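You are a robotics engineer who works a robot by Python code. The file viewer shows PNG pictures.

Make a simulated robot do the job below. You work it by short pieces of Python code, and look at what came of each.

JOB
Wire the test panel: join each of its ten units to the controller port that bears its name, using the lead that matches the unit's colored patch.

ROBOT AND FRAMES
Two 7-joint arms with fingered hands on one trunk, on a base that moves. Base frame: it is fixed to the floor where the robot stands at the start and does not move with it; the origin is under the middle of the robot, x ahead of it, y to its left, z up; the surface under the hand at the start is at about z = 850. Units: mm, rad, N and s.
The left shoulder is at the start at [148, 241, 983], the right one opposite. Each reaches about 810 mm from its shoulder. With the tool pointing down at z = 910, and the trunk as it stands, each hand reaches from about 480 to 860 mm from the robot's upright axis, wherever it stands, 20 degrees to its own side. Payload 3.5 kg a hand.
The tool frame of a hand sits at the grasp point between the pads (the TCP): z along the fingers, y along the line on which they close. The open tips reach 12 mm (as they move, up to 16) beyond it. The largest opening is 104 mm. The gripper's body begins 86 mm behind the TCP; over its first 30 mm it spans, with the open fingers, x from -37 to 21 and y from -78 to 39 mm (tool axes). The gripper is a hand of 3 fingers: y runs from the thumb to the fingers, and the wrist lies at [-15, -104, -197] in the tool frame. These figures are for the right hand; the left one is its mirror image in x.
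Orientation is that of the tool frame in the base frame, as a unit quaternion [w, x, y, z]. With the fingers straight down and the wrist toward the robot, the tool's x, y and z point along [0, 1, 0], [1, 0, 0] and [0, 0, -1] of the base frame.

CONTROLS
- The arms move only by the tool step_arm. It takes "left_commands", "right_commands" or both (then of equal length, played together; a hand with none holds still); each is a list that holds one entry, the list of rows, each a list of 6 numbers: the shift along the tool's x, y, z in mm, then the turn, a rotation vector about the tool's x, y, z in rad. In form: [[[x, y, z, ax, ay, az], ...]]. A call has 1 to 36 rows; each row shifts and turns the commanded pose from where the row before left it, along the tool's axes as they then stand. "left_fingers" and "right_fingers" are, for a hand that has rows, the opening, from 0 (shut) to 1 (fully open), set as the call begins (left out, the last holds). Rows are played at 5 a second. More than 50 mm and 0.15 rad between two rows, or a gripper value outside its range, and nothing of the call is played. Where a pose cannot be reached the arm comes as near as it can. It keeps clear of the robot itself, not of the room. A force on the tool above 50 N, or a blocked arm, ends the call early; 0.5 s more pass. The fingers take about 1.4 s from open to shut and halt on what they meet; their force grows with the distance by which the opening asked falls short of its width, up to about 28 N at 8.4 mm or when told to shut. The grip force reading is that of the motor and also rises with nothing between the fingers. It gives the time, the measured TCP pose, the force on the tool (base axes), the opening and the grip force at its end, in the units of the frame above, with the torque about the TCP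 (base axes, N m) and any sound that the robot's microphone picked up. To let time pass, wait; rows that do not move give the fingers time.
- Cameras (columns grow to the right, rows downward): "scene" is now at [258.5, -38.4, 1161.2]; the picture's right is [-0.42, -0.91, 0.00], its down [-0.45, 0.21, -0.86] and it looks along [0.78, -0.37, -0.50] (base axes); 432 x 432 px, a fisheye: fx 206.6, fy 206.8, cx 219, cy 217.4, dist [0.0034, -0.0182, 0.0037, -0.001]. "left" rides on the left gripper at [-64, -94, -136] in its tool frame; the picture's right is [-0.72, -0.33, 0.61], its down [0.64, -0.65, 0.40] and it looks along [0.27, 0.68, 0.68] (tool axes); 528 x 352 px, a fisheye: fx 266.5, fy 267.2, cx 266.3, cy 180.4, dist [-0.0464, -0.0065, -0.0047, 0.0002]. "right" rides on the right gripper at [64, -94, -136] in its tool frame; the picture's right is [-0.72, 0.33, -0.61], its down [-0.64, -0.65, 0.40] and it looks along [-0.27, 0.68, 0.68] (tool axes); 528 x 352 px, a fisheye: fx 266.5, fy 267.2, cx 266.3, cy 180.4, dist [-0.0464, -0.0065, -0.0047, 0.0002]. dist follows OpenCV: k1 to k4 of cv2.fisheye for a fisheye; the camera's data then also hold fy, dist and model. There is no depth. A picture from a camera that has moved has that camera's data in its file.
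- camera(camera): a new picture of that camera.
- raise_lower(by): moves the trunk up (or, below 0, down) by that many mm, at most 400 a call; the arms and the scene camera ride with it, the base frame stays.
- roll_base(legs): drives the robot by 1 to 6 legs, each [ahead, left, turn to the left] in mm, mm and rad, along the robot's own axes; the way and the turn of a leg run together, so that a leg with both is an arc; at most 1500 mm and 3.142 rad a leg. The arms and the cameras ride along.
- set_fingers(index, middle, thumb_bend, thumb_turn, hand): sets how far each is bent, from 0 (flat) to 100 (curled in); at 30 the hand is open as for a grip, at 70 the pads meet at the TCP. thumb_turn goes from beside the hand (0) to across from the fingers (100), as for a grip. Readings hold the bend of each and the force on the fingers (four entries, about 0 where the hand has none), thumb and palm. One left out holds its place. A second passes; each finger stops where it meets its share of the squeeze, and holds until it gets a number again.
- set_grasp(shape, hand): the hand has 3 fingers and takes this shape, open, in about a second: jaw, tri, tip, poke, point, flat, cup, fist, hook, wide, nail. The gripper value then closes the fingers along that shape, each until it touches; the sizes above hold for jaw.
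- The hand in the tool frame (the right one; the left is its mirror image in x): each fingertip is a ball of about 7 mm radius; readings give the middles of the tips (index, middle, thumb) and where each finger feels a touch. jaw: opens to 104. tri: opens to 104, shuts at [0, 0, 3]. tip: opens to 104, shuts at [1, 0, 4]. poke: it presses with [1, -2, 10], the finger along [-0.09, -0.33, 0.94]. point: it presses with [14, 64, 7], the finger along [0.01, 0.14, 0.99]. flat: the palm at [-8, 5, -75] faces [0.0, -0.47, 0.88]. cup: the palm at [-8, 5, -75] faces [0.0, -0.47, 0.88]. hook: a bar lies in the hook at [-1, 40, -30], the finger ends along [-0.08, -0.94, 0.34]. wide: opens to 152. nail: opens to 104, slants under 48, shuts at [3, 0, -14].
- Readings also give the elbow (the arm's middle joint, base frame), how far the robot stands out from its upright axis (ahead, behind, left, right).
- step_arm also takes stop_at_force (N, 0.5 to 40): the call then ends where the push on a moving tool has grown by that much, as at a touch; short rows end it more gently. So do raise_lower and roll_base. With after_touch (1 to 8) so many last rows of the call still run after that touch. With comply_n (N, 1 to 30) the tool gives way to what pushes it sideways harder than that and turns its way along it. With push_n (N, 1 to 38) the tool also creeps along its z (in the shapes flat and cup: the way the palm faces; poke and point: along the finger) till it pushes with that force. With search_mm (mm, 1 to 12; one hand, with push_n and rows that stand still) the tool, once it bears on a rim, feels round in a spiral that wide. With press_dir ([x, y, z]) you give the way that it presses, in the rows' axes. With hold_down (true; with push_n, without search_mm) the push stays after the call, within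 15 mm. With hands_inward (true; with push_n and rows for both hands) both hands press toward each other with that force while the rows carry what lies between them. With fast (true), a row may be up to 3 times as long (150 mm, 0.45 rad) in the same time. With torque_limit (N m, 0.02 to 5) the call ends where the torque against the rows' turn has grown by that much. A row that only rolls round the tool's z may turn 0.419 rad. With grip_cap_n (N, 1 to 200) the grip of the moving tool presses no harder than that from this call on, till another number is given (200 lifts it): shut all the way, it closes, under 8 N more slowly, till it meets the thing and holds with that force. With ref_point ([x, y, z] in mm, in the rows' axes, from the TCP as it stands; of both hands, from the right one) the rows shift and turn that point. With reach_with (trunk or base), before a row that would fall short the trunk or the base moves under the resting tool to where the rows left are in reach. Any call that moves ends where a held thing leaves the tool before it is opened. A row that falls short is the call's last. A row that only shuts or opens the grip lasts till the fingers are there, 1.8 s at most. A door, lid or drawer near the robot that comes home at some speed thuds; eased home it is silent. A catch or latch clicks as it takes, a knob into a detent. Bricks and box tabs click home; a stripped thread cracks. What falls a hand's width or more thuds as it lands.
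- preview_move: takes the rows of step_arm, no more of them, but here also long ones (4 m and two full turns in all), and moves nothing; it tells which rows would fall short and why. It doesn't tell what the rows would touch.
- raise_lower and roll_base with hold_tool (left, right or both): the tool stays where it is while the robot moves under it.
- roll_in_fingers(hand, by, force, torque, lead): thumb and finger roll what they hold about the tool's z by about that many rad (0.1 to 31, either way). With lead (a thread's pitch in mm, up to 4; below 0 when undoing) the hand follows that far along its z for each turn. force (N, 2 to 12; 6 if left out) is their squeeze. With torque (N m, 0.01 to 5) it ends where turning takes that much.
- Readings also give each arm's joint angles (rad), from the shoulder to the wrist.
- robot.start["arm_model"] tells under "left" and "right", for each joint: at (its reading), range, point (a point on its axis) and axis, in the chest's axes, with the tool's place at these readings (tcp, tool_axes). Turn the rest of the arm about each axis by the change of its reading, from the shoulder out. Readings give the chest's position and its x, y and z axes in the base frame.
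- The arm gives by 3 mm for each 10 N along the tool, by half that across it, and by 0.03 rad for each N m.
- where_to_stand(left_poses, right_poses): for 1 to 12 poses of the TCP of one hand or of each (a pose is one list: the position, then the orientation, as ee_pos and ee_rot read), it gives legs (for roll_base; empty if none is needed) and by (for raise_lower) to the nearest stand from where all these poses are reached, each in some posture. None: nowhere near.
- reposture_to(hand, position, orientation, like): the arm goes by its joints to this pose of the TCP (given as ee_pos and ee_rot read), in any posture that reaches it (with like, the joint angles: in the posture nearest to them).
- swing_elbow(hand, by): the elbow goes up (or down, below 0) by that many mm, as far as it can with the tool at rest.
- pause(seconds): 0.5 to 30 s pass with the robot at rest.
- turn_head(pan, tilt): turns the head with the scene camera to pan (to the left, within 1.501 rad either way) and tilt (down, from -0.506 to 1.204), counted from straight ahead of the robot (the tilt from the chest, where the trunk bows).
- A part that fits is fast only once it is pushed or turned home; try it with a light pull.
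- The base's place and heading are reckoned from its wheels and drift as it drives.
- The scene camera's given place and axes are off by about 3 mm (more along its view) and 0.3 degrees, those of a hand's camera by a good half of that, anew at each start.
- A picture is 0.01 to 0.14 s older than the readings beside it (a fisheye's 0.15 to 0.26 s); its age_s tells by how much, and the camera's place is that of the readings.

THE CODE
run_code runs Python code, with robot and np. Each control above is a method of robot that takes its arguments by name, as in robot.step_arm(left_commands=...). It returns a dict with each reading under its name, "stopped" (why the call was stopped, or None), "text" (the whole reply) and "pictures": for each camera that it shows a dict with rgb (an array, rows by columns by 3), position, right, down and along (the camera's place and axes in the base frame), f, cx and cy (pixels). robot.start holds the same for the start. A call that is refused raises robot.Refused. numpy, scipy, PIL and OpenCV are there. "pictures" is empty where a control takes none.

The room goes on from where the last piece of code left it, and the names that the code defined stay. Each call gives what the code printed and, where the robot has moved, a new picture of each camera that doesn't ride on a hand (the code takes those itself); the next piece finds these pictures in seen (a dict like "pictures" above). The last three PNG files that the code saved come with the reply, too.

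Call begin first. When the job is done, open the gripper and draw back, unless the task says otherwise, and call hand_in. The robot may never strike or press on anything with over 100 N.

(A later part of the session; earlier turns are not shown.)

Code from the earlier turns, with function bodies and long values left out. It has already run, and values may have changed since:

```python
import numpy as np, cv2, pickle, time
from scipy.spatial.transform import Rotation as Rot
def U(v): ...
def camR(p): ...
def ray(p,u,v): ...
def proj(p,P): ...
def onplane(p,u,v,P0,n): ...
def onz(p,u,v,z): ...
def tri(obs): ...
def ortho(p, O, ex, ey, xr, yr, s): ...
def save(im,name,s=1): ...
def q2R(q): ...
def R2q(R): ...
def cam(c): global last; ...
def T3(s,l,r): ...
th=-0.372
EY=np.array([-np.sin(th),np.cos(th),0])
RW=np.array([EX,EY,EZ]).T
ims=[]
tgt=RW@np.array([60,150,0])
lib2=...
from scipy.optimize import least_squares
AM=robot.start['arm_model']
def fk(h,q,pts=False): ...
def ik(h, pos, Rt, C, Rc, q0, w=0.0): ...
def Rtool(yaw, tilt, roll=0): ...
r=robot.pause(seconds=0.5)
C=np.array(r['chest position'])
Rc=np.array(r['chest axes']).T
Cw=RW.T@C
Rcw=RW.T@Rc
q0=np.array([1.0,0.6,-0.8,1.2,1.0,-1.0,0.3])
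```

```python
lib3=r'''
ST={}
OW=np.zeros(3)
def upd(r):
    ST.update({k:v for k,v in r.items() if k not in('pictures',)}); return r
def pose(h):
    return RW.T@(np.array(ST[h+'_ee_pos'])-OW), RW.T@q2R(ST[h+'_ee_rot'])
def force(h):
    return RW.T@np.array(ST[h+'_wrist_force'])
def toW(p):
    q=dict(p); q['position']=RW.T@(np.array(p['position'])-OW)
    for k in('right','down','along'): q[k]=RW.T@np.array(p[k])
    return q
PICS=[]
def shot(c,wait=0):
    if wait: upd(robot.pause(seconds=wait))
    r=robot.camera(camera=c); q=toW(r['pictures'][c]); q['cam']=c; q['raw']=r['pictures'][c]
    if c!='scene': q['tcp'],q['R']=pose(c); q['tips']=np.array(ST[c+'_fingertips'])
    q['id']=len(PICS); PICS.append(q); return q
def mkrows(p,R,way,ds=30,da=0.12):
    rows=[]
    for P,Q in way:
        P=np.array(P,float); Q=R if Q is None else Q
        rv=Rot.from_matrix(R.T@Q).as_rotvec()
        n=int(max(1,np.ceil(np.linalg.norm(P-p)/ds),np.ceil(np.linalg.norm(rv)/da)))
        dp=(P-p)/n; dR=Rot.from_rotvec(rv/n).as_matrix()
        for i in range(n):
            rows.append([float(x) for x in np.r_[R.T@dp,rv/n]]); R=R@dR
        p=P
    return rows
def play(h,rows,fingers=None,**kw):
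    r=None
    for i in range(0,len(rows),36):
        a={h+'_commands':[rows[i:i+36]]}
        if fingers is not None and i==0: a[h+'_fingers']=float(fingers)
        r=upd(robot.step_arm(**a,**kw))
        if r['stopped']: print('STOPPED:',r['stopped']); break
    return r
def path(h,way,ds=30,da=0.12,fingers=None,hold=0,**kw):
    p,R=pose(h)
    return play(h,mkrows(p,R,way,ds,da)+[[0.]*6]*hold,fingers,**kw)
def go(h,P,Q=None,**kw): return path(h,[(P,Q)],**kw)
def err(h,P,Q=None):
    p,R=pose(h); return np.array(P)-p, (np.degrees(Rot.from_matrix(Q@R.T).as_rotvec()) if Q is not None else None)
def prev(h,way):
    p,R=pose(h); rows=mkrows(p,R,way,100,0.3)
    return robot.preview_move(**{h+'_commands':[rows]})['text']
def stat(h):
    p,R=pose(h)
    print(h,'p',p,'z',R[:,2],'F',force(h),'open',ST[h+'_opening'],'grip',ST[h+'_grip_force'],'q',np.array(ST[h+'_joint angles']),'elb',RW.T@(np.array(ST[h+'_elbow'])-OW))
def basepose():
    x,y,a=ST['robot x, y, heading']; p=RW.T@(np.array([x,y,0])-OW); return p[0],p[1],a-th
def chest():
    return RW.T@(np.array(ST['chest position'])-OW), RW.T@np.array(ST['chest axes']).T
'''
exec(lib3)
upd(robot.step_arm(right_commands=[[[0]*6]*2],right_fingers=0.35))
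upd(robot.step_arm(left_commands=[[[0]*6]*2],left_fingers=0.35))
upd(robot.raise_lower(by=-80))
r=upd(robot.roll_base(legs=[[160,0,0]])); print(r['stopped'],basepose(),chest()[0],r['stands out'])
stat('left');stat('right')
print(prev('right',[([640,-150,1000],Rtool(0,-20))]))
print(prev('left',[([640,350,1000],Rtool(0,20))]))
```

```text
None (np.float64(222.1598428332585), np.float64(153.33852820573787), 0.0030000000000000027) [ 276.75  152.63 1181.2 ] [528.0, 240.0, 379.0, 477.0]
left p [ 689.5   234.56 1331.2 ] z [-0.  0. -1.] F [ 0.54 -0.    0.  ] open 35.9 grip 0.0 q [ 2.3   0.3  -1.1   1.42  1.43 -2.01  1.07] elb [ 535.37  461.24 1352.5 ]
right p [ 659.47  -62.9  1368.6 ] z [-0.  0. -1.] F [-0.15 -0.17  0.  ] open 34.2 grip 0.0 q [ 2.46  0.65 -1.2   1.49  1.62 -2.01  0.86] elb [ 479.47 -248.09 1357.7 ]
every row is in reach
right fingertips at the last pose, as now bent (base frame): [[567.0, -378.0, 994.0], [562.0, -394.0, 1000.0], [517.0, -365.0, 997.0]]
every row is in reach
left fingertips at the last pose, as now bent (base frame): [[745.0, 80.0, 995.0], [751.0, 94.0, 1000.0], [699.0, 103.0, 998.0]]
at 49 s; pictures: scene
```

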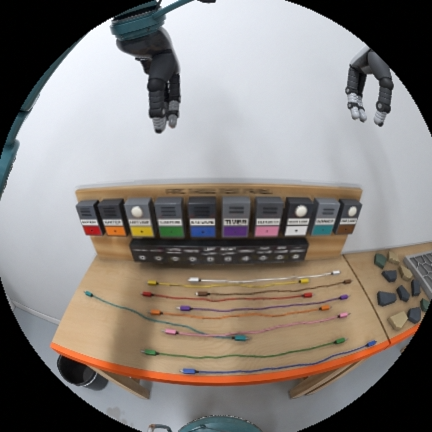

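```python
go('right',[640,-150,1000],Rtool(0,-20),hold=2); stat('right')
go('left',[640,350,1000],Rtool(0,20),hold=2); stat('left')
a=shot('right',0.5); b=shot('left'); c=shot('scene')
save(a['rgb'],'a.png',2); save(b['rgb'],'b.png',2); save(c['rgb'],'c.png',3)
print(chest())
```

```text
right p [ 637.16 -150.71 1000.7 ] z [-0.01 -0.34 -0.94] F [-0.07  0.19  0.1 ] open 34.2 grip 0.1 q [ 2.    1.19 -1.83  2.5   0.94 -1.62  1.2 ] elb [ 432.9  -358.47 1209.9 ]
left p [ 639.86  350.23 1002.8 ] z [ 0.    0.34 -0.94] F [-0.15 -0.17  0.8 ] open 35.9 grip 0.0 q [ 2.1   0.71 -1.86  2.43  1.1  -1.71  1.57] elb [ 529.33  568.05 1254.2 ]
(array([ 279.19,  151.33, 1176.  ]), array([[ 0.99, -0.  ,  0.15],
       [ 0.  ,  1.  ,  0.  ],
       [-0.15,  0.  ,  0.99]]))
at 56 s; pictures: scene, a.png, b.png, c.png
```

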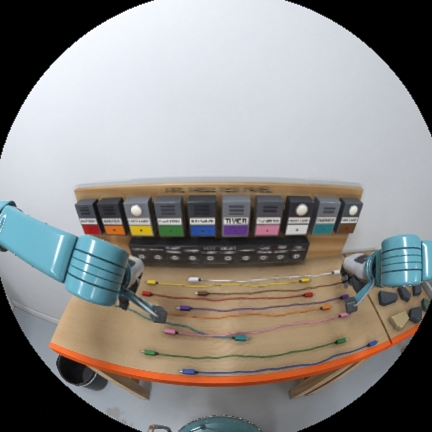

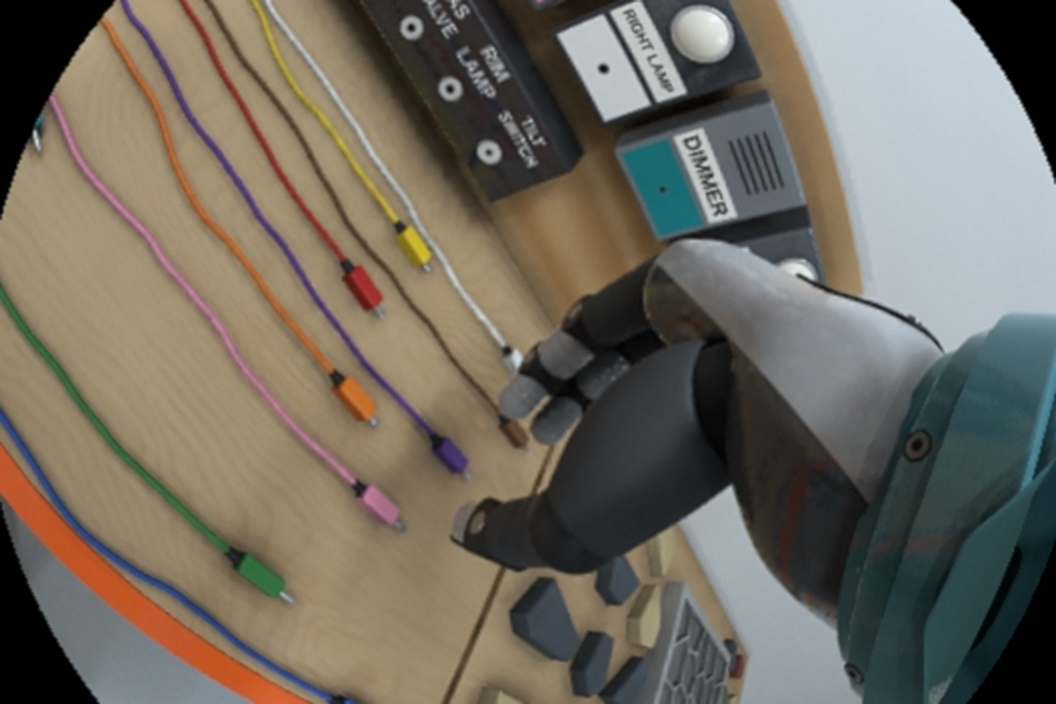

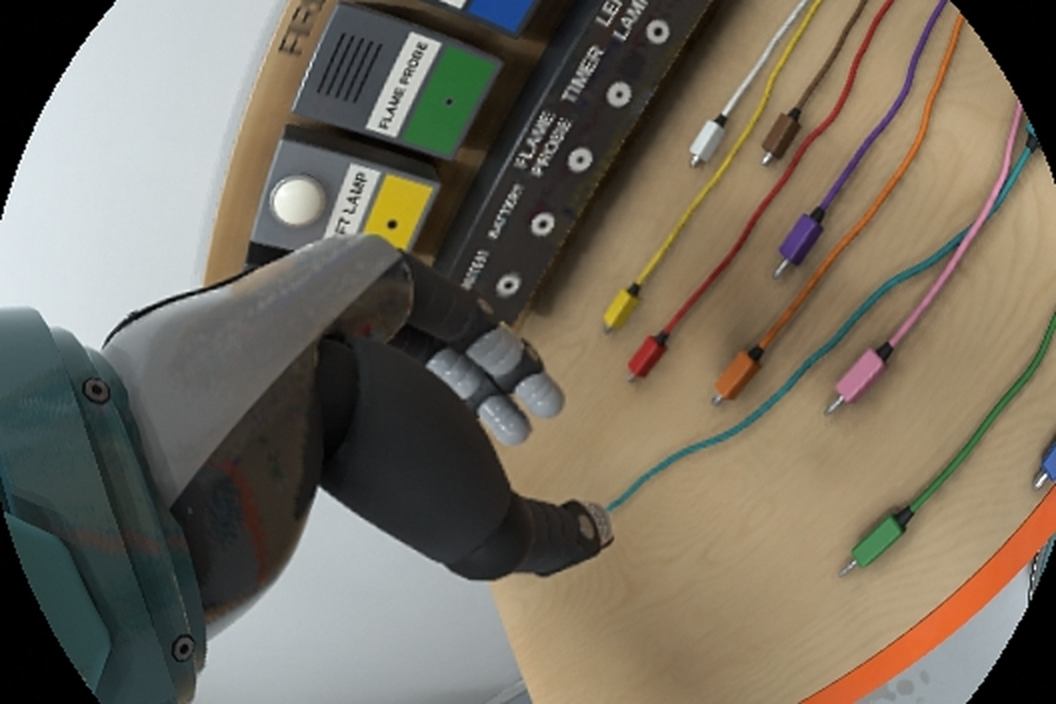

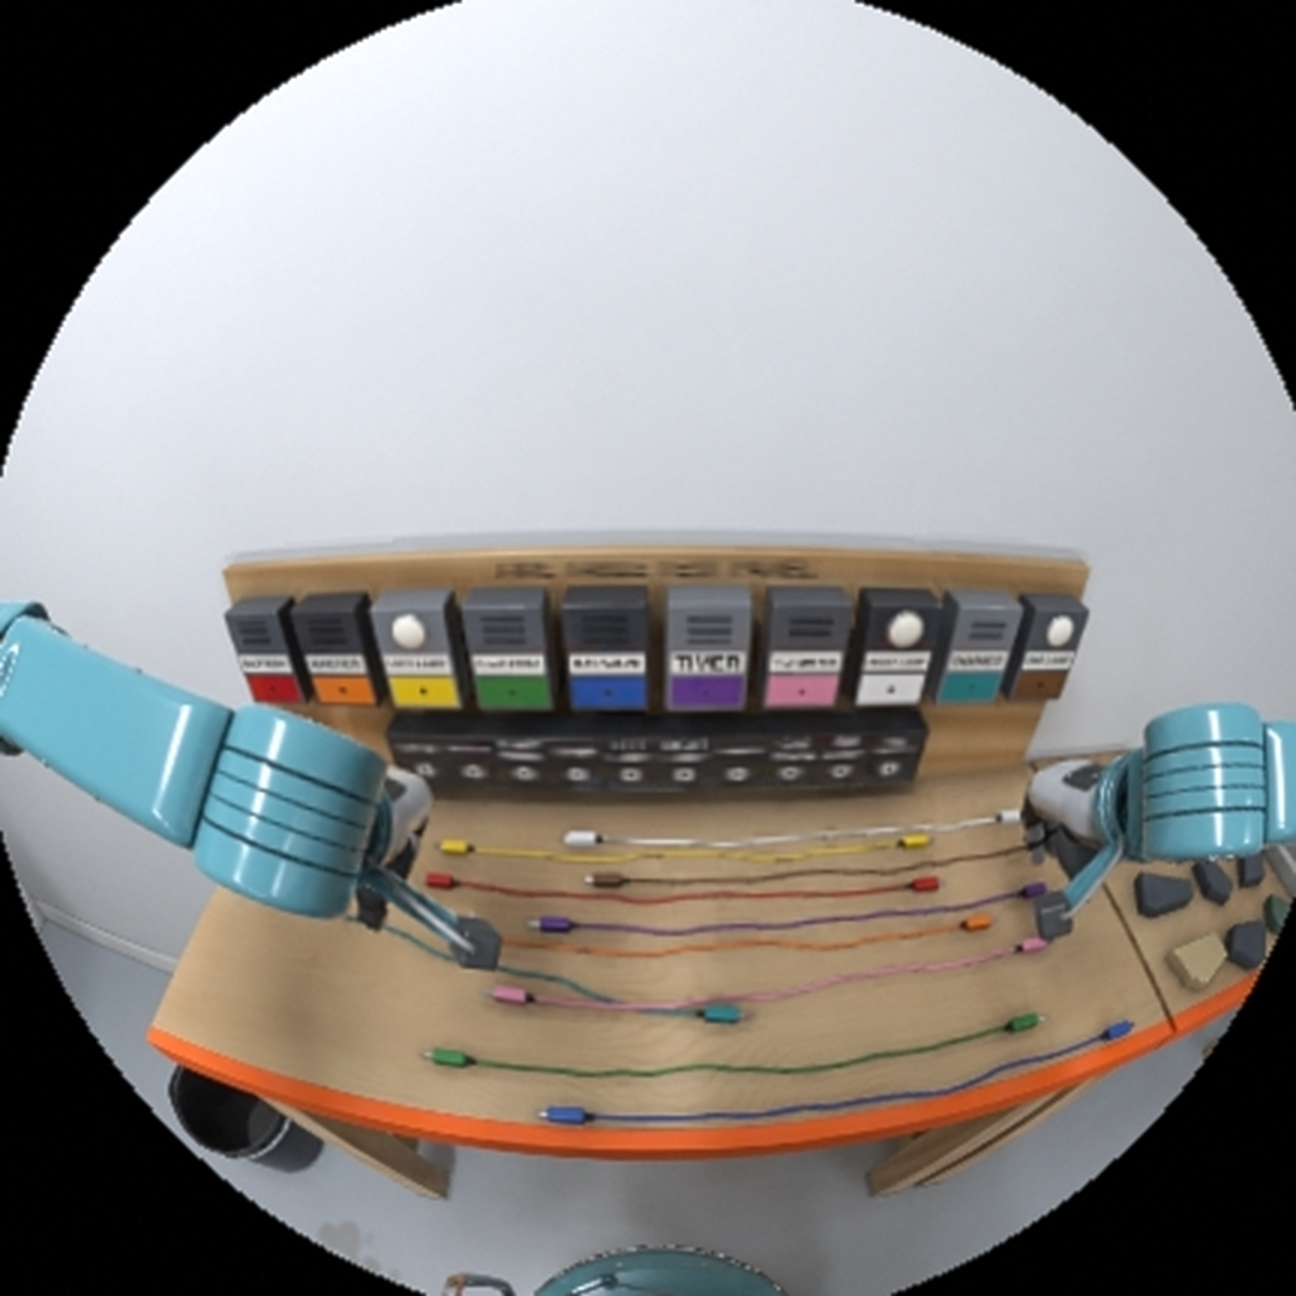

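```python
r=upd(robot.raise_lower(by=70,hold_tool='both')); print(r['stopped'],chest()[0])
for h in ('left','right'):
    r=upd(robot.swing_elbow(hand=h,by=-120)); stat(h)
G=[]
for P,Q in [([640,-230,910],Rtool(0,-20)),([640,-200,900],Rtool(0,20)),([620,-130,900],Rtool(60,-20))]:
    go('right',P,Q,hold=2); stat('right')
    G.append(shot('right',0.5))
ims=[]
for g in G:
    u,v=proj(g,[577,-178,857]).astype(int); print(u,v,g['position'])
    im=np.pad(g['rgb'],((60,60),(60,60),(0,0)))[v:v+120,u:u+120]; ims.append(im)
save(np.hstack(ims),'a.png',5)
save(np.vstack([g['rgb'] for g in G]),'b.png',1.5)
```

```text
None [ 279.19  151.33 1176.  ]
left p [ 639.38  350.37 1003.2 ] z [ 0.    0.34 -0.94] F [ 0.65  0.25 -0.2 ] open 35.9 grip 0.0 q [ 1.67  0.74 -1.43  2.43  0.95 -2.    1.39] elb [ 539.12  574.88 1166.3 ]
right p [ 637.64 -151.39 1000.8 ] z [-0.01 -0.34 -0.94] F [-0.32 -0.02 -1.4 ] open 34.2 grip 0.1 q [ 1.09  1.07 -0.78  2.51  0.81 -1.96  0.92] elb [ 442.6  -343.41 1092.6 ]
right p [ 640.78 -230.13  910.1 ] z [ 0.   -0.34 -0.94] F [-0.38  0.71  0.6 ] open 34.2 grip 0.1 q [ 0.74  1.44 -0.84  2.41  0.58 -1.37  0.93] elb [ 350.3  -382.54 1132.5 ]
right p [ 639.41 -200.5   900.7 ] z [-0.    0.34 -0.94] F [ 0.15 -0.37  0.4 ] open 34.2 grip 0.0 q [ 0.63  1.72 -0.91  2.19  1.22 -0.44  0.83] elb [ 307.12 -390.15 1198.4 ]
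right p [ 621.14 -130.02  900.5 ] z [ 0.3  -0.17 -0.94] F [-0.45 -1.04 -0.1 ] open 34.2 grip 0.0 q [ 0.6   1.54 -0.79  2.42  0.99 -0.69 -0.1 ] elb [ 334.98 -389.48 1151.1 ]
108 254 [ 546.28 -124.67 1014.8 ]
178 309 [ 545.85 -186.02 1049.5 ]
158 293 [ 481.03 -158.82 1006.4 ]
at 67 s; pictures: scene, a.png, b.png
```

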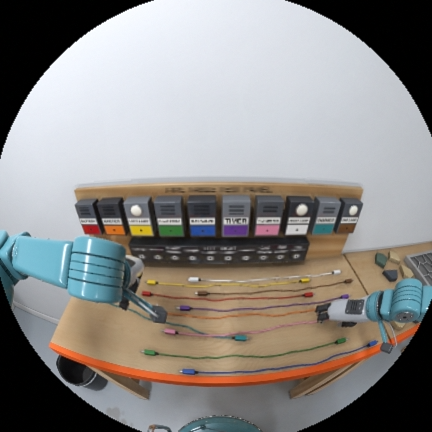

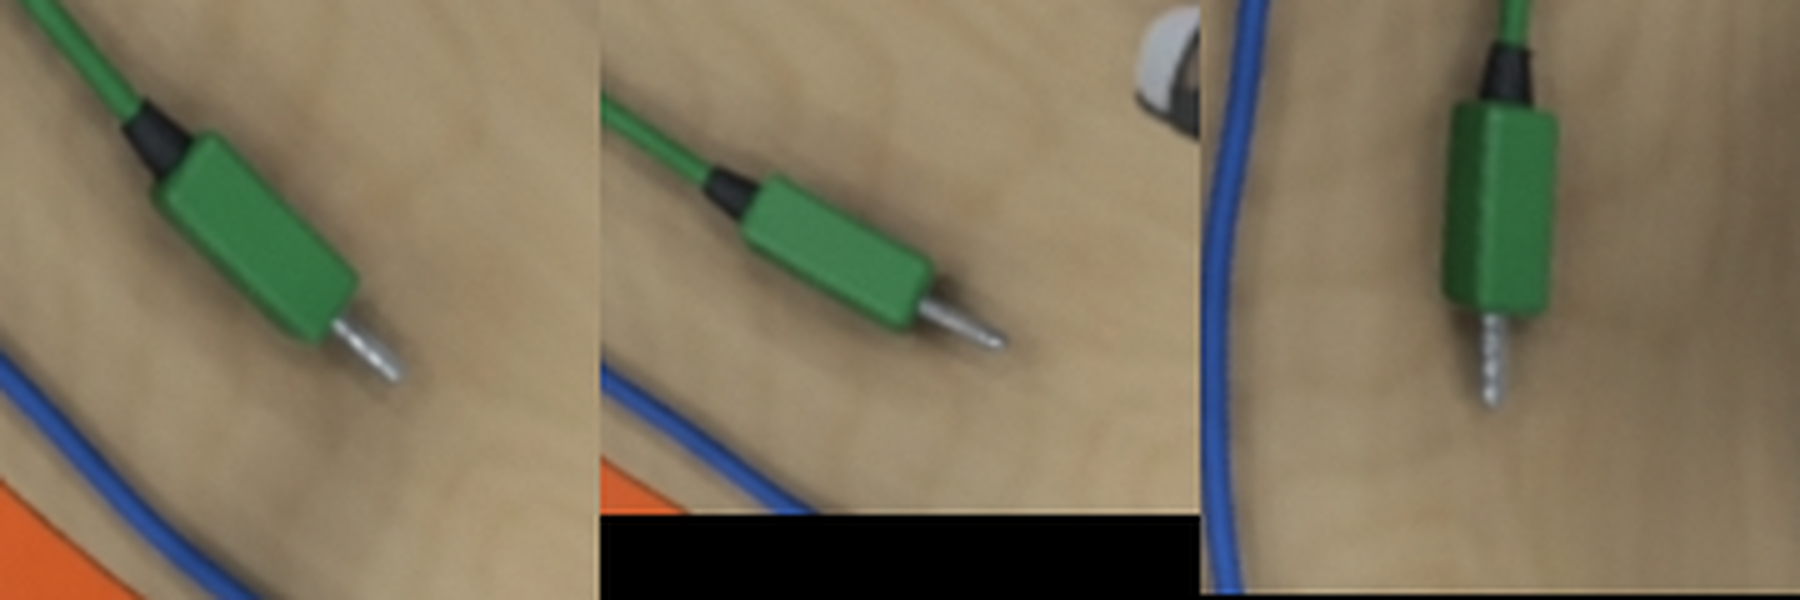

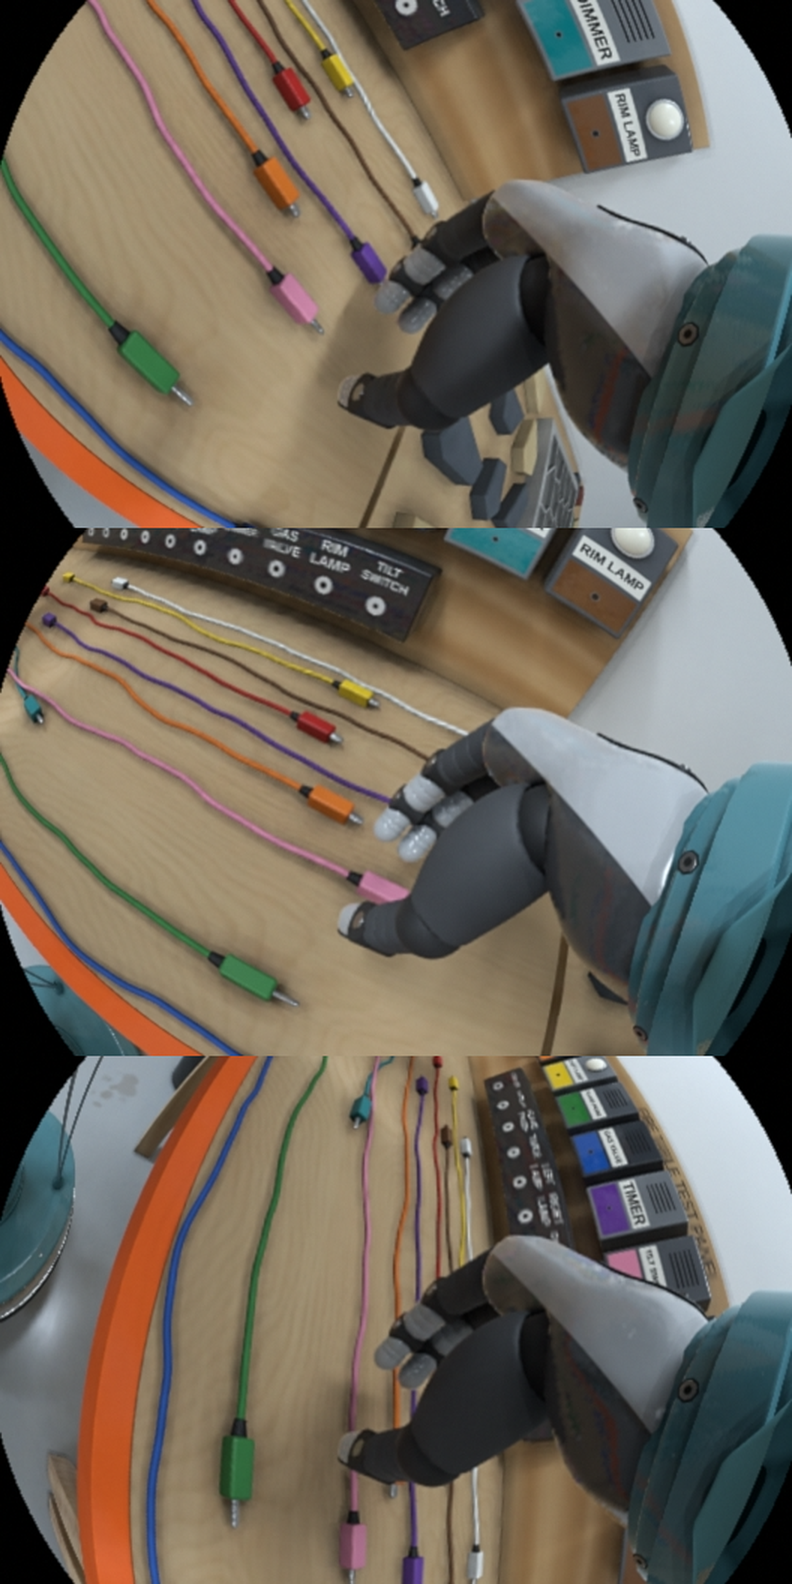

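```python
offs=[(108,254),(178,309),(158,293)]
def uv(i,x,y): return (G[i],offs[i][0]-60+((x-600*i)+.5)/5-.5,offs[i][1]-60+(y+.5)/5-.5)
tip,e=tri([uv(0,401,380),uv(1,1005,345),uv(2,1491,408)]);print('tip',tip,e)
bo,e=tri([uv(0,134,112),uv(1,711,178),uv(2,1513,45)]);print('boot end',bo,e)
c1,e=tri([uv(0,214,131),uv(1,778,173),uv(2,1558,114)]);print('top rear far',c1,e)
c2,e=tri([uv(0,360,284),uv(1,935,265),uv(2,1548,311)]);print('top front far',c2,e)
c3,e=tri([uv(0,163,190),uv(1,742,222),uv(2,1488,107)]);print('top rear near',c3,e)
c4,e=tri([uv(0,316,343),uv(1,903,322),uv(2,1478,311)]);print('top front near',c4,e)
print(onz(*uv(2,1453,102),850),onz(*uv(2,1442,292),850))
save(np.hstack([ortho(g,[577,-178,856],EY*0+[0,1,0],[1,0,0],(35,-40),(25,-25),8) for g in G]),'a.png')
r=upd(robot.raise_lower(by=60)); print(r['text'])
```

```text
tip [ 578.42 -193.8   854.94] [2.62, 1.56, 2.35]
boot end [ 578.06 -144.72  855.04] [3.33, 1.09, 3.11]
top rear far [ 583.59 -153.27  859.22] [3.33, 1.04, 3.35]
top front far [ 583.22 -179.44  860.66] [2.99, 1.28, 2.87]
top rear near [ 573.95 -153.04  857.33] [3.39, 2.23, 2.83]
top front near [ 573.47 -179.72  858.91] [2.9, 1.75, 2.53]
[ 570.91 -152.06  850.  ] [ 571.36 -177.91  850.  ]
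time_s: 68.6
left_ee_pos: [724.0, 93.8, 1062.6]
left_ee_rot: [-0.098, 0.812, 0.557, 0.144]
left_wrist_force: [1.0, 0.1, 0.2]
left_torque: [-0.02, 0.03, 0.0]
left_opening: 35.9
left_grip_force: 0.1
left_shape: jaw
left_bend: [56.0, 56.0, 56.0, 100.0]
left_finger forces: [0.1, 0.0, 0.0, 0.0, 0.1, 0.1]
left_fingertips: [[-6.2, 24.2, 4.0], [11.0, 25.9, 3.8], [0.3, -25.3, 3.2]]
left_joint angles: [1.548, 0.724, -1.353, 2.368, 0.895, -2.012, 1.297]
left_elbow: [693.4, 342.0, 1204.5]
right_ee_pos: [531.4, -346.1, 959.3]
right_ee_rot: [0.155, 0.428, 0.887, -0.074]
right_wrist_force: [0.3, 0.5, 0.5]
right_torque: [0.03, 0.05, 0.0]
right_opening: 34.2
right_grip_force: 0.1
right_shape: jaw
right_bend: [56.0, 56.0, 57.0, 100.0]
right_finger forces: [0.0, 0.0, 0.0, 0.1, 0.1, 0.1]
right_fingertips: [[5.5, 25.0, 4.0], [-11.1, 25.7, 3.9], [-0.1, -26.2, 2.9]]
right_joint angles: [0.457, 1.457, -0.642, 2.361, 1.052, -0.754, -0.176]
right_elbow: [159.0, -478.1, 1190.6]
trunk travel left (down, up): [-330.0, 424.0]
robot x, y, heading: [262.9, 62.1, -0.369]
stands out: [479.0, 240.0, 485.0, 607.0]
chest position: [299.9, 45.1, 1235.5]
chest axes: [[0.9281, -0.3569, -0.1062], [0.3589, 0.9334, 0.0], [0.0992, -0.0381, 0.9943]]
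head pan, tilt: [0.002, 0.55]
at 69 s; pictures: scene, a.png
```

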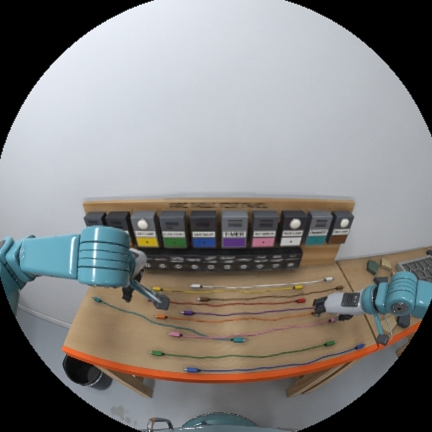

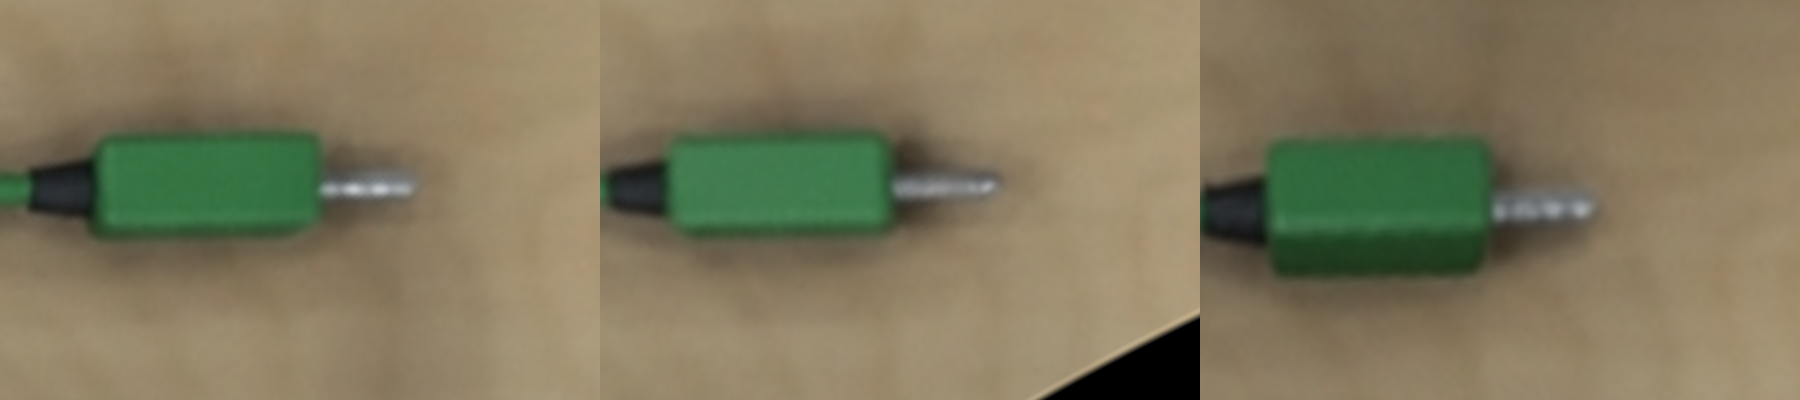

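```python
import time; t0=time.time()
upd(robot.pause(seconds=0.5))
Cw,Rcw=chest(); print(Cw,basepose())
q0=np.array([0.8,0.6,-0.6,1.4,0.0,-1.0,1.5])
for tilt in (45,):
    for z in (914,1018):
        q=q0
        for dy in (-450,-350,-250,-150,-50,50):
            q,e,m=ik('right',(850,Cw[1]+dy,z),Rtool(-90,tilt),Cw,Rcw,q,w=1.0)
            print('ins',tilt,z,dy,q,round(e,1),round(m,2),Rcw@fk('right',q,True)[2][3]+Cw)
    for X in (540,680,830):
        q=q0
        for dy in (-350,-200,-50,100,250):
            q,e,m=ik('right',(X,Cw[1]+dy,858),Rtool(0,tilt),Cw,Rcw,q,w=1.0)
            print('pick',tilt,X,dy,q,round(e,1),round(m,2),Rcw@fk('right',q,True)[2][3]+Cw)
print(time.time()-t0)
```

```text
[ 261.12  151.69 1234.3 ] (np.float64(222.34616328337253), np.float64(153.41122407817437), 0.0030000000000000027)
ins 45 914 -450 [ 0.53  0.25  0.06  1.46 -0.43 -1.17  1.79] 0.0 0.65 [ 429.01 -165.05  978.43]
ins 45 914 -350 [ 0.53  0.14 -0.13  1.53 -0.58 -1.32  1.94] 0.0 0.54 [ 431.16 -125.16  970.94]
ins 45 914 -250 [ 0.58  0.02 -0.34  1.47 -0.69 -1.46  2.1 ] 0.0 0.43 [444.01 -85.75 976.11]
ins 45 914 -150 [ 0.69 -0.1  -0.56  1.29 -0.72 -1.59  2.29] 0.0 0.3 [467.53 -43.11 996.94]
ins 45 914 -50 [ 0.91 -0.25 -0.85  0.92 -0.53 -1.68  2.58] 0.0 0.15 [ 501.85    8.32 1047.51]
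ins 45 914 50 [ 1.25 -0.4  -1.57  0.6   0.29 -1.63  2.95] 28.5 0.0 [ 524.11   56.77 1122.27]
ins 45 1018 -450 [ 0.66  0.33  0.02  1.63 -0.32 -1.45  1.68] 0.0 0.56 [ 458.04 -187.28 1006.05]
ins 45 1018 -350 [ 0.67  0.12 -0.09  1.7  -0.55 -1.55  1.72] 0.0 0.45 [ 466.82 -121.15  994.21]
ins 45 1018 -250 [ 0.7  -0.03 -0.27  1.65 -0.71 -1.66  1.84] 0.0 0.35 [474.62 -69.76 998.98]
ins 45 1018 -150 [ 0.8  -0.15 -0.48  1.47 -0.75 -1.77  2.04] 0.0 0.24 [ 490.39  -29.68 1020.2 ]
ins 45 1018 -50 [ 0.99 -0.26 -0.75  1.15 -0.57 -1.87  2.34] 0.0 0.13 [ 517.22    9.17 1068.02]
ins 45 1018 50 [ 1.48 -0.4  -1.57  0.69  0.47 -1.78  2.88] 13.3 0.0 [ 542.48   56.86 1178.96]
pick 45 540 -350 [ 0.1   1.64 -1.03  1.88  0.65  0.44  1.37] 0.0 0.63 [ 298.29 -391.21 1226.95]
pick 45 540 -200 [-0.34  1.23 -0.42  2.22  0.32 -0.2   1.47] 0.0 0.29 [ 258.7  -369.32 1120.42]
pick 45 540 -50 [-0.06  0.71 -0.73  2.29  0.12 -0.71  1.34] 0.0 0.22 [ 265.25 -270.5   990.43]
pick 45 540 100 [ 0.16  0.27 -1.06  2.07 -0.19 -0.95  1.47] 0.0 0.44 [ 312.77 -144.76  936.04]
pick 45 540 250 [ 0.44 -0.13 -1.35  1.59 -0.33 -1.03  1.81] 0.0 0.27 [384.62 -21.8  955.05]
pick 45 680 -350 [ 0.12  1.08 -0.33  1.51  2.05 -0.65 -0.24] 0.0 0.81 [ 312.87 -350.77 1083.29]
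pick 45 680 -200 [ 0.36  1.03 -0.75  1.84  1.21 -0.38  0.69] 0.0 0.67 [ 346.69 -336.37 1070.05]
pick 45 680 -50 [ 0.4   0.62 -0.8   1.9   0.52 -0.67  1.17] 0.0 0.61 [ 377.13 -245.78  991.16]
pick 45 680 100 [ 0.57  0.25 -1.06  1.7   0.16 -0.8   1.48] 0.0 0.65 [ 429.98 -137.04  972.19]
pick 45 680 250 [ 0.82 -0.17 -1.34  1.2   0.01 -0.76  1.84] 0.0 0.23 [ 477.68   -9.15 1014.87]
pick 45 830 -350 [ 0.85  0.6  -0.33  0.63  1.67 -1.04 -0.41] 0.0 0.59 [ 474.82 -250.6  1063.48]
pick 45 830 -200 [ 0.67  0.5  -0.44  1.15  1.35 -0.81  0.12] 0.0 0.9 [ 448.35 -222.41 1017.03]
pick 45 830 -50 [ 0.85  0.42 -0.96  1.22  1.06 -0.52  0.74] 0.0 0.82 [ 487.88 -188.7  1033.52]
pick 45 830 100 [ 1.02  0.08 -1.25  0.96  0.73 -0.42  1.23] 0.0 0.48 [ 527.89  -84.52 1055.03]
pick 45 830 250 [ 1.16 -0.4  -1.57  0.38  0.8  -0.25  1.47] 29.4 0.0 [ 513.75   56.72 1101.79]
2.583723306655884
at 69 s; pictures: scene
```

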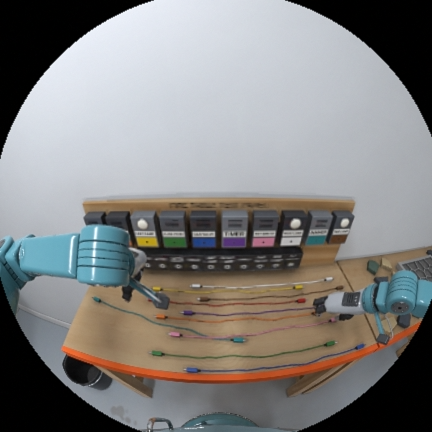

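```python
for h in ('left','right'):
    upd(robot.set_grasp(shape='tip',hand=h))
    play(h,[[0]*6]*3,fingers=0.3)
CAL=[]
for P,Q in [([700,-130,980],Rtool(0,10)),([740,-100,960],Rtool(0,45)),([740,-60,1000],Rtool(-45,45)),([780,-60,960],Rtool(-90,45)),([800,-160,1010],Rtool(-90,45)),([720,-60,1000],Rtool(-70,70))]:
    r=go('right',P,Q,hold=2); stat('right')
    if r['stopped']: break
    CAL.append(shot('right',0.5))
def sheet(ps,name,n=2,s=1.5):
    ims=[p['rgb'] if isinstance(p,dict) else p for p in ps]
    while len(ims)%n: ims.append(np.zeros_like(ims[0]))
    save(np.vstack([np.hstack(ims[i:i+n]) for i in range(0,len(ims),n)]),name,s)
sheet(CAL,'a.png')
print(ST['right_fingertips'],chest()[0])
```

```text
right p [ 700.2  -129.88  979.5 ] z [-0.    0.18 -0.98] F [ 1.17 -0.51 -0.2 ] open 31.5 grip 0.1 q [ 0.62  1.08 -0.52  2.13  0.89 -1.25  0.83] elb [ 379.3  -350.94 1110.  ]
right p [740.62 -99.5  958.1 ] z [ 0.    0.71 -0.71] F [ 0.4  -0.49  0.1 ] open 31.5 grip 0.0 q [ 0.44  0.96 -0.38  1.76  1.44 -0.8   0.52] elb [ 366.04 -332.07 1072.6 ]
right p [ 739.31  -57.62 1003.6 ] z [ 0.5   0.51 -0.7 ] F [-0.26 -0.42  0.  ] open 31.5 grip 0.0 q [ 0.37  0.62 -0.38  2.28  0.15 -1.41  1.72] elb [ 375.61 -256.2   995.8 ]
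right p [781.24 -64.66 957.9 ] z [ 0.71 -0.   -0.7 ] F [-0.49 -0.4   0.1 ] open 31.5 grip 0.0 q [ 0.54  0.15 -0.59  1.83 -0.61 -1.82  2.14] elb [ 430.82 -121.2   971.6 ]
right p [ 799.49 -158.22 1010.9 ] z [ 0.7  -0.01 -0.71] F [-0.64 -0.57  0.1 ] open 31.5 grip 0.1 q [ 0.61  0.32 -0.39  1.92 -0.41 -1.82  1.98] elb [ 446.28 -169.91  992.3 ]
right p [ 720.92  -60.82 1000.5 ] z [ 0.88  0.33 -0.34] F [ 0.65 -0.28 -0.9 ] open 31.5 grip 0.1 q [ 0.13  0.45 -0.55  2.29 -0.67 -1.31  2.36] elb [ 315.6  -207.48  955.9 ]
[[-0.3, 23.5, 4.0], [-8.7, -3.7, -46.9], [0.7, -22.5, 3.5]] [ 261.51  150.98 1235.6 ]
at 89 s; pictures: scene, a.png
```

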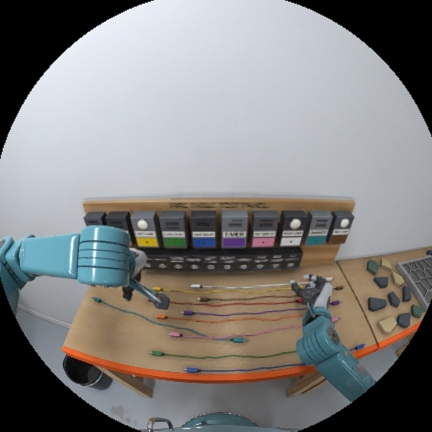

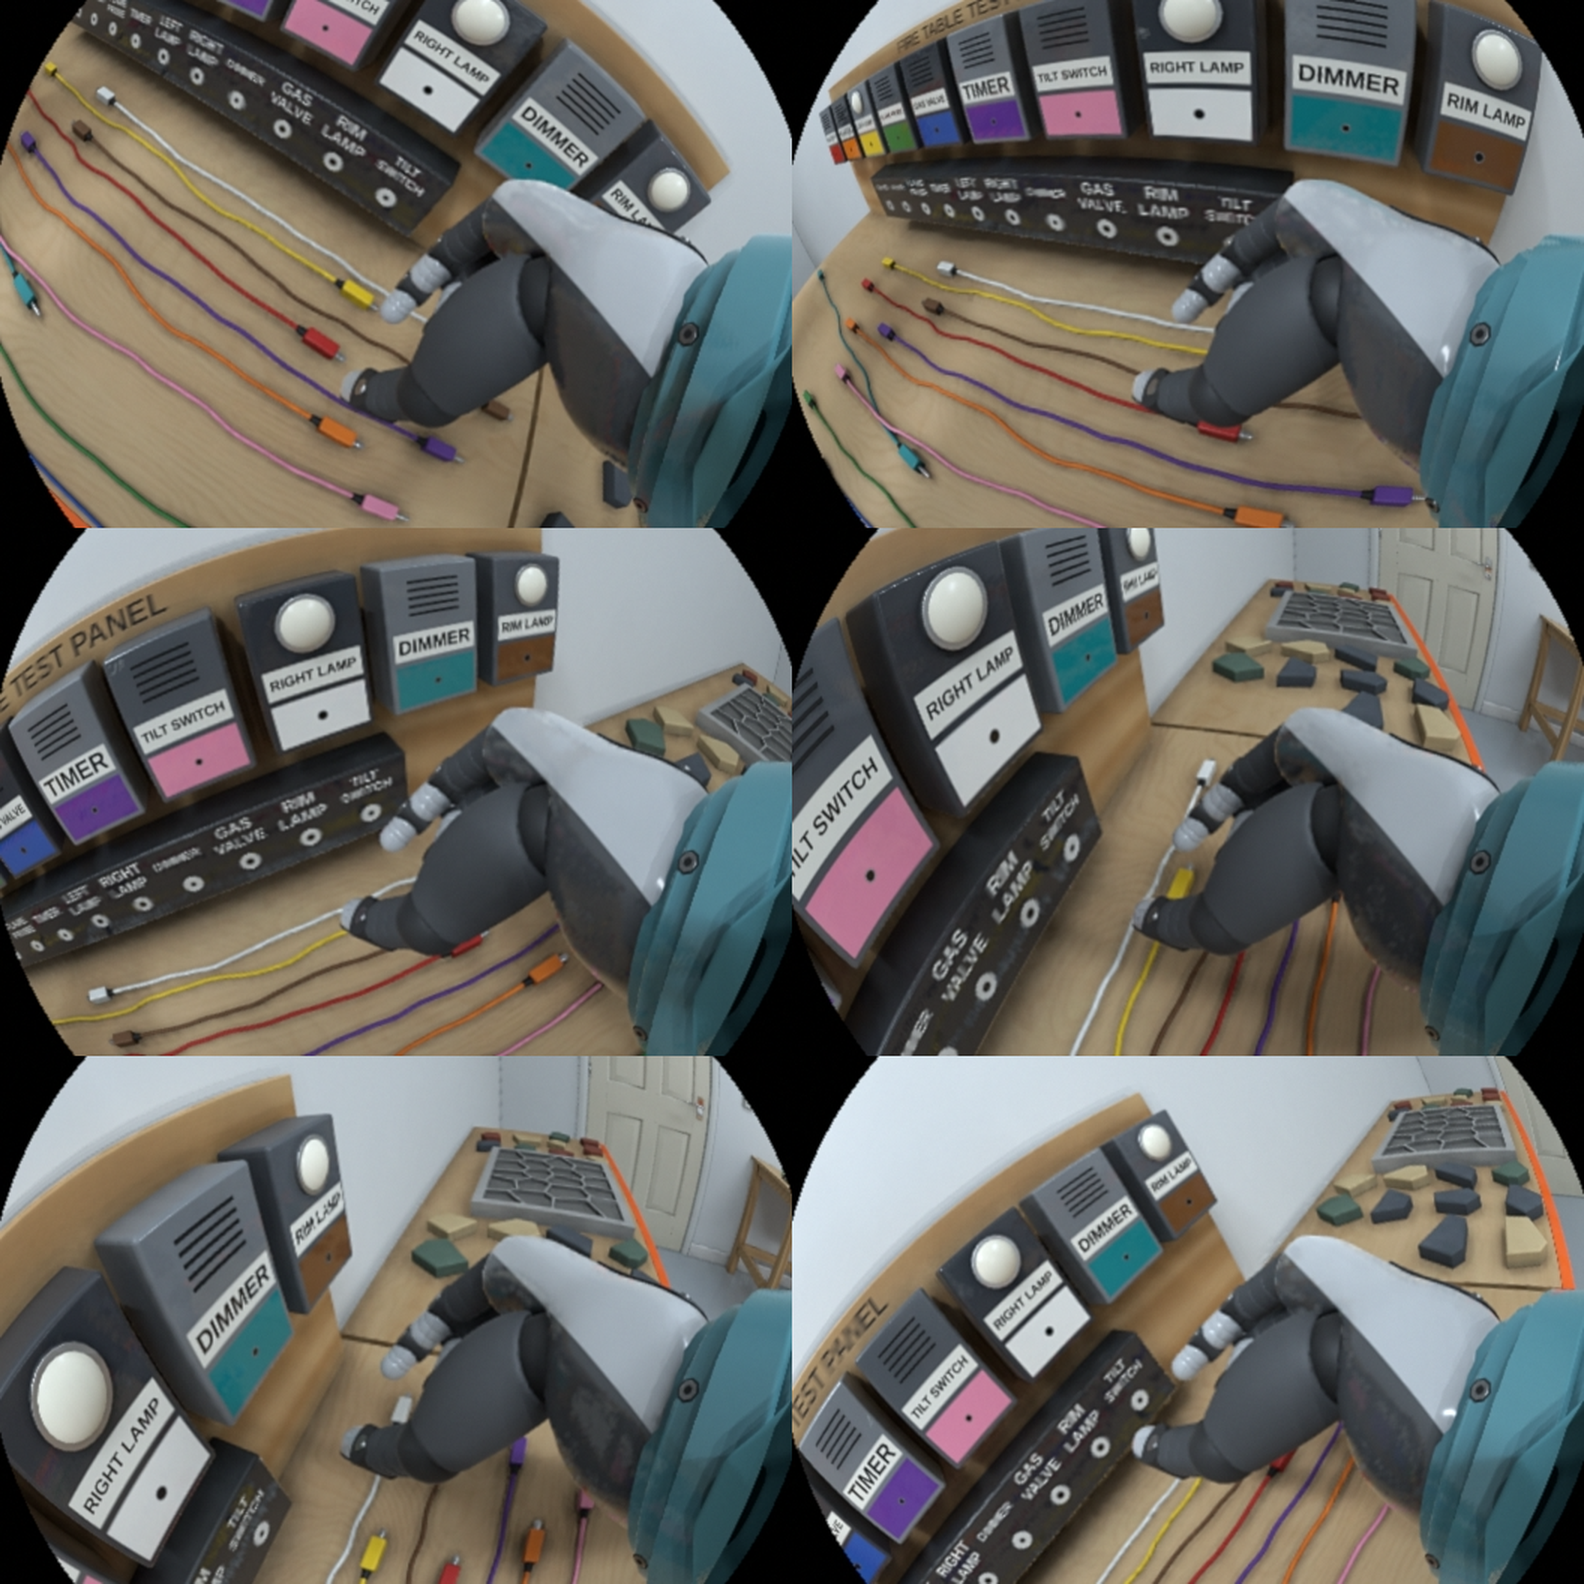

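```python
go('right',[650,-150,1050],Rtool(-45,45),hold=1)
for P,Q in [([700,430,980],Rtool(0,-10)),([740,400,960],Rtool(0,-45)),([740,360,1000],Rtool(45,-45)),([780,360,960],Rtool(90,-45)),([800,460,1010],Rtool(90,-45)),([720,360,1000],Rtool(70,-70))]:
    r=go('left',P,Q,hold=2); stat('left')
    if r['stopped']: break
    CAL.append(shot('left',0.5))
sheet(CAL[6:],'a.png')
lib4=r'''
from scipy import ndimage as ndi
UN=['red','orange','yellow','green','blue','purple','pink','white','teal','brown']
PN=['orange','red','green','purple','yellow','white','teal','blue','brown','pink']
def patch(p,S,half=16,s=4): return ortho(p,S,[0,1,0],[0,0,1],(half,-half),(half,-half),s)
def detect(p,name,S,rad=9):
    S=np.array(S,float); s=4; half=rad+11
    uv=proj(p,S); H,W=p['rgb'].shape[:2]
    if not(12<uv[0]<W-12 and 12<uv[1]<H-12): return None
    if np.hypot(uv[0]-p['cx'],uv[1]-p['cy'])>(262 if W>500 else 200): return None
    im=patch(p,S,half,s).astype(float)
    g=im.mean(2) if name[0]=='P' else im.max(2)
    k=9*s; yy,xx=np.mgrid[-k:k+1,-k:k+1]; rr=np.hypot(xx,yy)/s
    T=(((rr>2.8)&(rr<7.5)) if name[0]=='P' else (rr>2.8)).astype(np.float32)
    T=cv2.GaussianBlur(T,(0,0),3)
    if name[0]=='U': T=T[12:-12,12:-12]; g=g[12:-12,12:-12]
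    m=cv2.matchTemplate(g.astype(np.float32),T,cv2.TM_CCOEFF_NORMED)
    j,i=np.unravel_index(m.argmax(),m.shape)
    if min(i,j)<1 or i>=m.shape[1]-1 or j>=m.shape[0]-1: return None
    di=0.5*(m[j,i-1]-m[j,i+1])/(m[j,i-1]-2*m[j,i]+m[j,i+1]); dj=0.5*(m[j-1,i]-m[j+1,i])/(m[j-1,i]-2*m[j,i]+m[j+1,i])
    P=S+[0,half-(i+di+k)/s,half-(j+dj+k)/s]
    return P,float(m.max()),proj(p,P)
'''
exec(lib4)
SOCK={}
for i,n in enumerate(UN): SOCK['U'+n]=np.array([868,560-91.2*i+5,1018.])
for i,n in enumerate(PN): SOCK['P'+n]=np.array([866,399-55.3*i+5,914.])
for p in CAL:
    out=[]
    for n,S in SOCK.items():
        if np.linalg.norm(S-p['position'])>400: continue
        d=detect(p,n,S,12)
        if d and d[1]>0.7: out.append('%s(%.1f,%.1f;%.2f)'%(n,*(d[0]-S)[1:],d[1]))
    print(p['id'],' '.join(out))
```

```text
left p [697.73 426.69 979.2 ] z [ 0.   -0.18 -0.98] F [0.18 0.93 0.4 ] open 30.9 grip 0.0 q [ 1.26  1.25 -1.33  2.13  0.93 -0.99  1.07] elb [ 393.62  670.75 1191.6 ]
left p [741.8  402.88 959.5 ] z [-0.01 -0.71 -0.7 ] F [ 0.76 -0.03  0.2 ] open 30.9 grip 0.1 q [ 1.04  1.2  -1.26  1.74  1.81 -0.41  0.43] elb [ 391.35  665.57 1160.6 ]
left p [ 740.49  358.36 1001.8 ] z [ 0.5  -0.5  -0.71] F [-0.13 -0.48  0.4 ] open 30.9 grip 0.0 q [ 0.86  0.98 -1.04  2.26  0.23 -1.31  2.26] elb [ 415.38  626.54 1110.1 ]
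left p [778.52 360.75 959.6 ] z [ 0.71 -0.   -0.71] F [-0.39  0.17  0.5 ] open 30.9 grip 0.1 q [ 0.89  0.43 -1.07  1.82 -0.12 -2.    2.61] elb [ 489.8   494.67 1043.4 ]
left p [ 800.26  462.41 1011.3 ] z [ 0.7   0.01 -0.71] F [0.28 0.65 0.  ] open 30.9 grip 0.0 q [ 0.91  0.66 -0.88  1.91  0.02 -1.9   2.44] elb [ 473.6   561.77 1071.8 ]
left p [ 719.34  354.51 1000.6 ] z [ 0.88 -0.33 -0.34] F [ 0.52 -0.23  0.4 ] open 30.9 grip 0.1 q [ 0.46  0.7  -0.96  2.28 -0.57 -1.56  2.68] elb [ 379.38  570.52 1008.7 ]
6 Upink(0.5,-2.8;0.98) Uwhite(2.0,-2.0;0.98) Uteal(4.3,-1.3;0.93) Pwhite(-2.7,-0.8;0.79) Pteal(-2.2,-0.1;0.89) Pblue(-1.3,0.7;0.80) Pbrown(-0.4,1.4;0.80) Ppink(0.9,2.3;0.88)
7 Upurple(-2.5,-3.4;0.95) Upink(-1.7,-2.6;0.98) Uwhite(-0.2,-2.0;0.98) Uteal(2.0,-1.5;0.83) Ubrown(5.0,-0.7;0.97) Pteal(-5.4,0.8;0.91) Pblue(-4.5,1.5;0.80) Pbrown(-3.4,2.1;0.81)
8 Ublue(-2.5,-3.2;0.96) Upurple(-2.0,-2.1;0.93) Upink(-0.7,-1.0;0.97) Uwhite(1.7,0.1;0.98) Uteal(4.9,1.2;0.96) Ubrown(9.0,2.2;0.98) Pyellow(-5.1,0.7;0.81) Pwhite(-4.7,1.7;0.81) Pteal(-3.7,2.7;0.87) Pblue(-2.4,3.7;0.80) Pbrown(-0.8,4.6;0.82) Ppink(1.1,5.6;0.89)
9 Upink(-2.6,-1.5;0.96) Uwhite(1.0,-0.5;0.98) Uteal(6.1,0.5;0.94) Ubrown(12.6,1.4;0.95) Pblue(-3.5,4.6;0.83) Pbrown(-1.1,5.7;0.84) Ppink(2.2,6.8;0.91)
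10 Uwhite(-2.1,2.8;0.98) Uteal(3.4,4.3;0.90) Ubrown(10.5,6.0;0.96) Ppink(-2.0,13.1;0.92)
11 Upurple(-2.8,-2.8;0.93) Upink(-1.8,-2.1;0.97) Uwhite(-0.1,-1.5;0.98) Uteal(2.0,-1.1;0.94) Ubrown(5.2,-0.4;0.97) Pteal(-4.0,0.3;0.83) Pblue(-3.1,1.0;0.78) Pbrown(-2.0,1.5;0.80) Ppink(-0.7,2.2;0.88)
12 Uorange(3.8,-0.3;0.86) Uyellow(3.9,-1.6;0.97) Ugreen(3.5,-1.5;0.85) Porange(4.5,-0.3;0.73) Pred(4.4,-0.0;0.75) Pgreen(4.5,0.4;0.83) Ppurple(5.2,0.6;0.85) Pyellow(5.6,0.8;0.77)
13 Ured(7.5,-1.3;0.98) Uorange(6.2,-1.3;0.97) Uyellow(5.8,-1.3;0.97) Ugreen(6.1,-1.2;0.87) Ublue(7.4,-1.3;0.98) Pred(8.0,1.0;0.76) Pgreen(8.8,1.4;0.86) Ppurple(10.0,1.6;0.90) Pyellow(11.6,1.9;0.81)
14 Ured(8.2,-1.3;0.97) Uorange(6.3,-1.3;0.97) Uyellow(5.2,-1.3;0.97) Ugreen(4.9,-1.3;0.85) Ublue(5.5,-1.4;0.98) Porange(6.0,0.5;0.73) Pred(5.8,0.7;0.74) Pgreen(5.8,1.0;0.85) Ppurple(6.5,1.2;0.83) Pyellow(7.5,1.7;0.75) Pwhite(8.2,1.7;0.78)
15 Uorange(9.7,-3.0;0.96) Uyellow(6.5,-2.7;0.95) Ugreen(4.8,-2.6;0.72) Pred(5.5,-1.6;0.71) Pgreen(4.9,-0.8;0.80)
16 Ured(13.5,-6.8;0.93) Uorange(8.6,-6.0;0.96) Uyellow(5.4,-5.0;0.95)
17 Ured(12.3,-3.1;0.97) Uorange(9.6,-3.1;0.96) Uyellow(7.6,-3.1;0.97) Ugreen(6.4,-3.1;0.87) Ublue(6.2,-3.1;0.99) Pred(7.6,-2.9;0.70) Pgreen(7.0,-2.4;0.81) Ppurple(7.0,-2.3;0.79)
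at 104 s; pictures: scene, a.png
```

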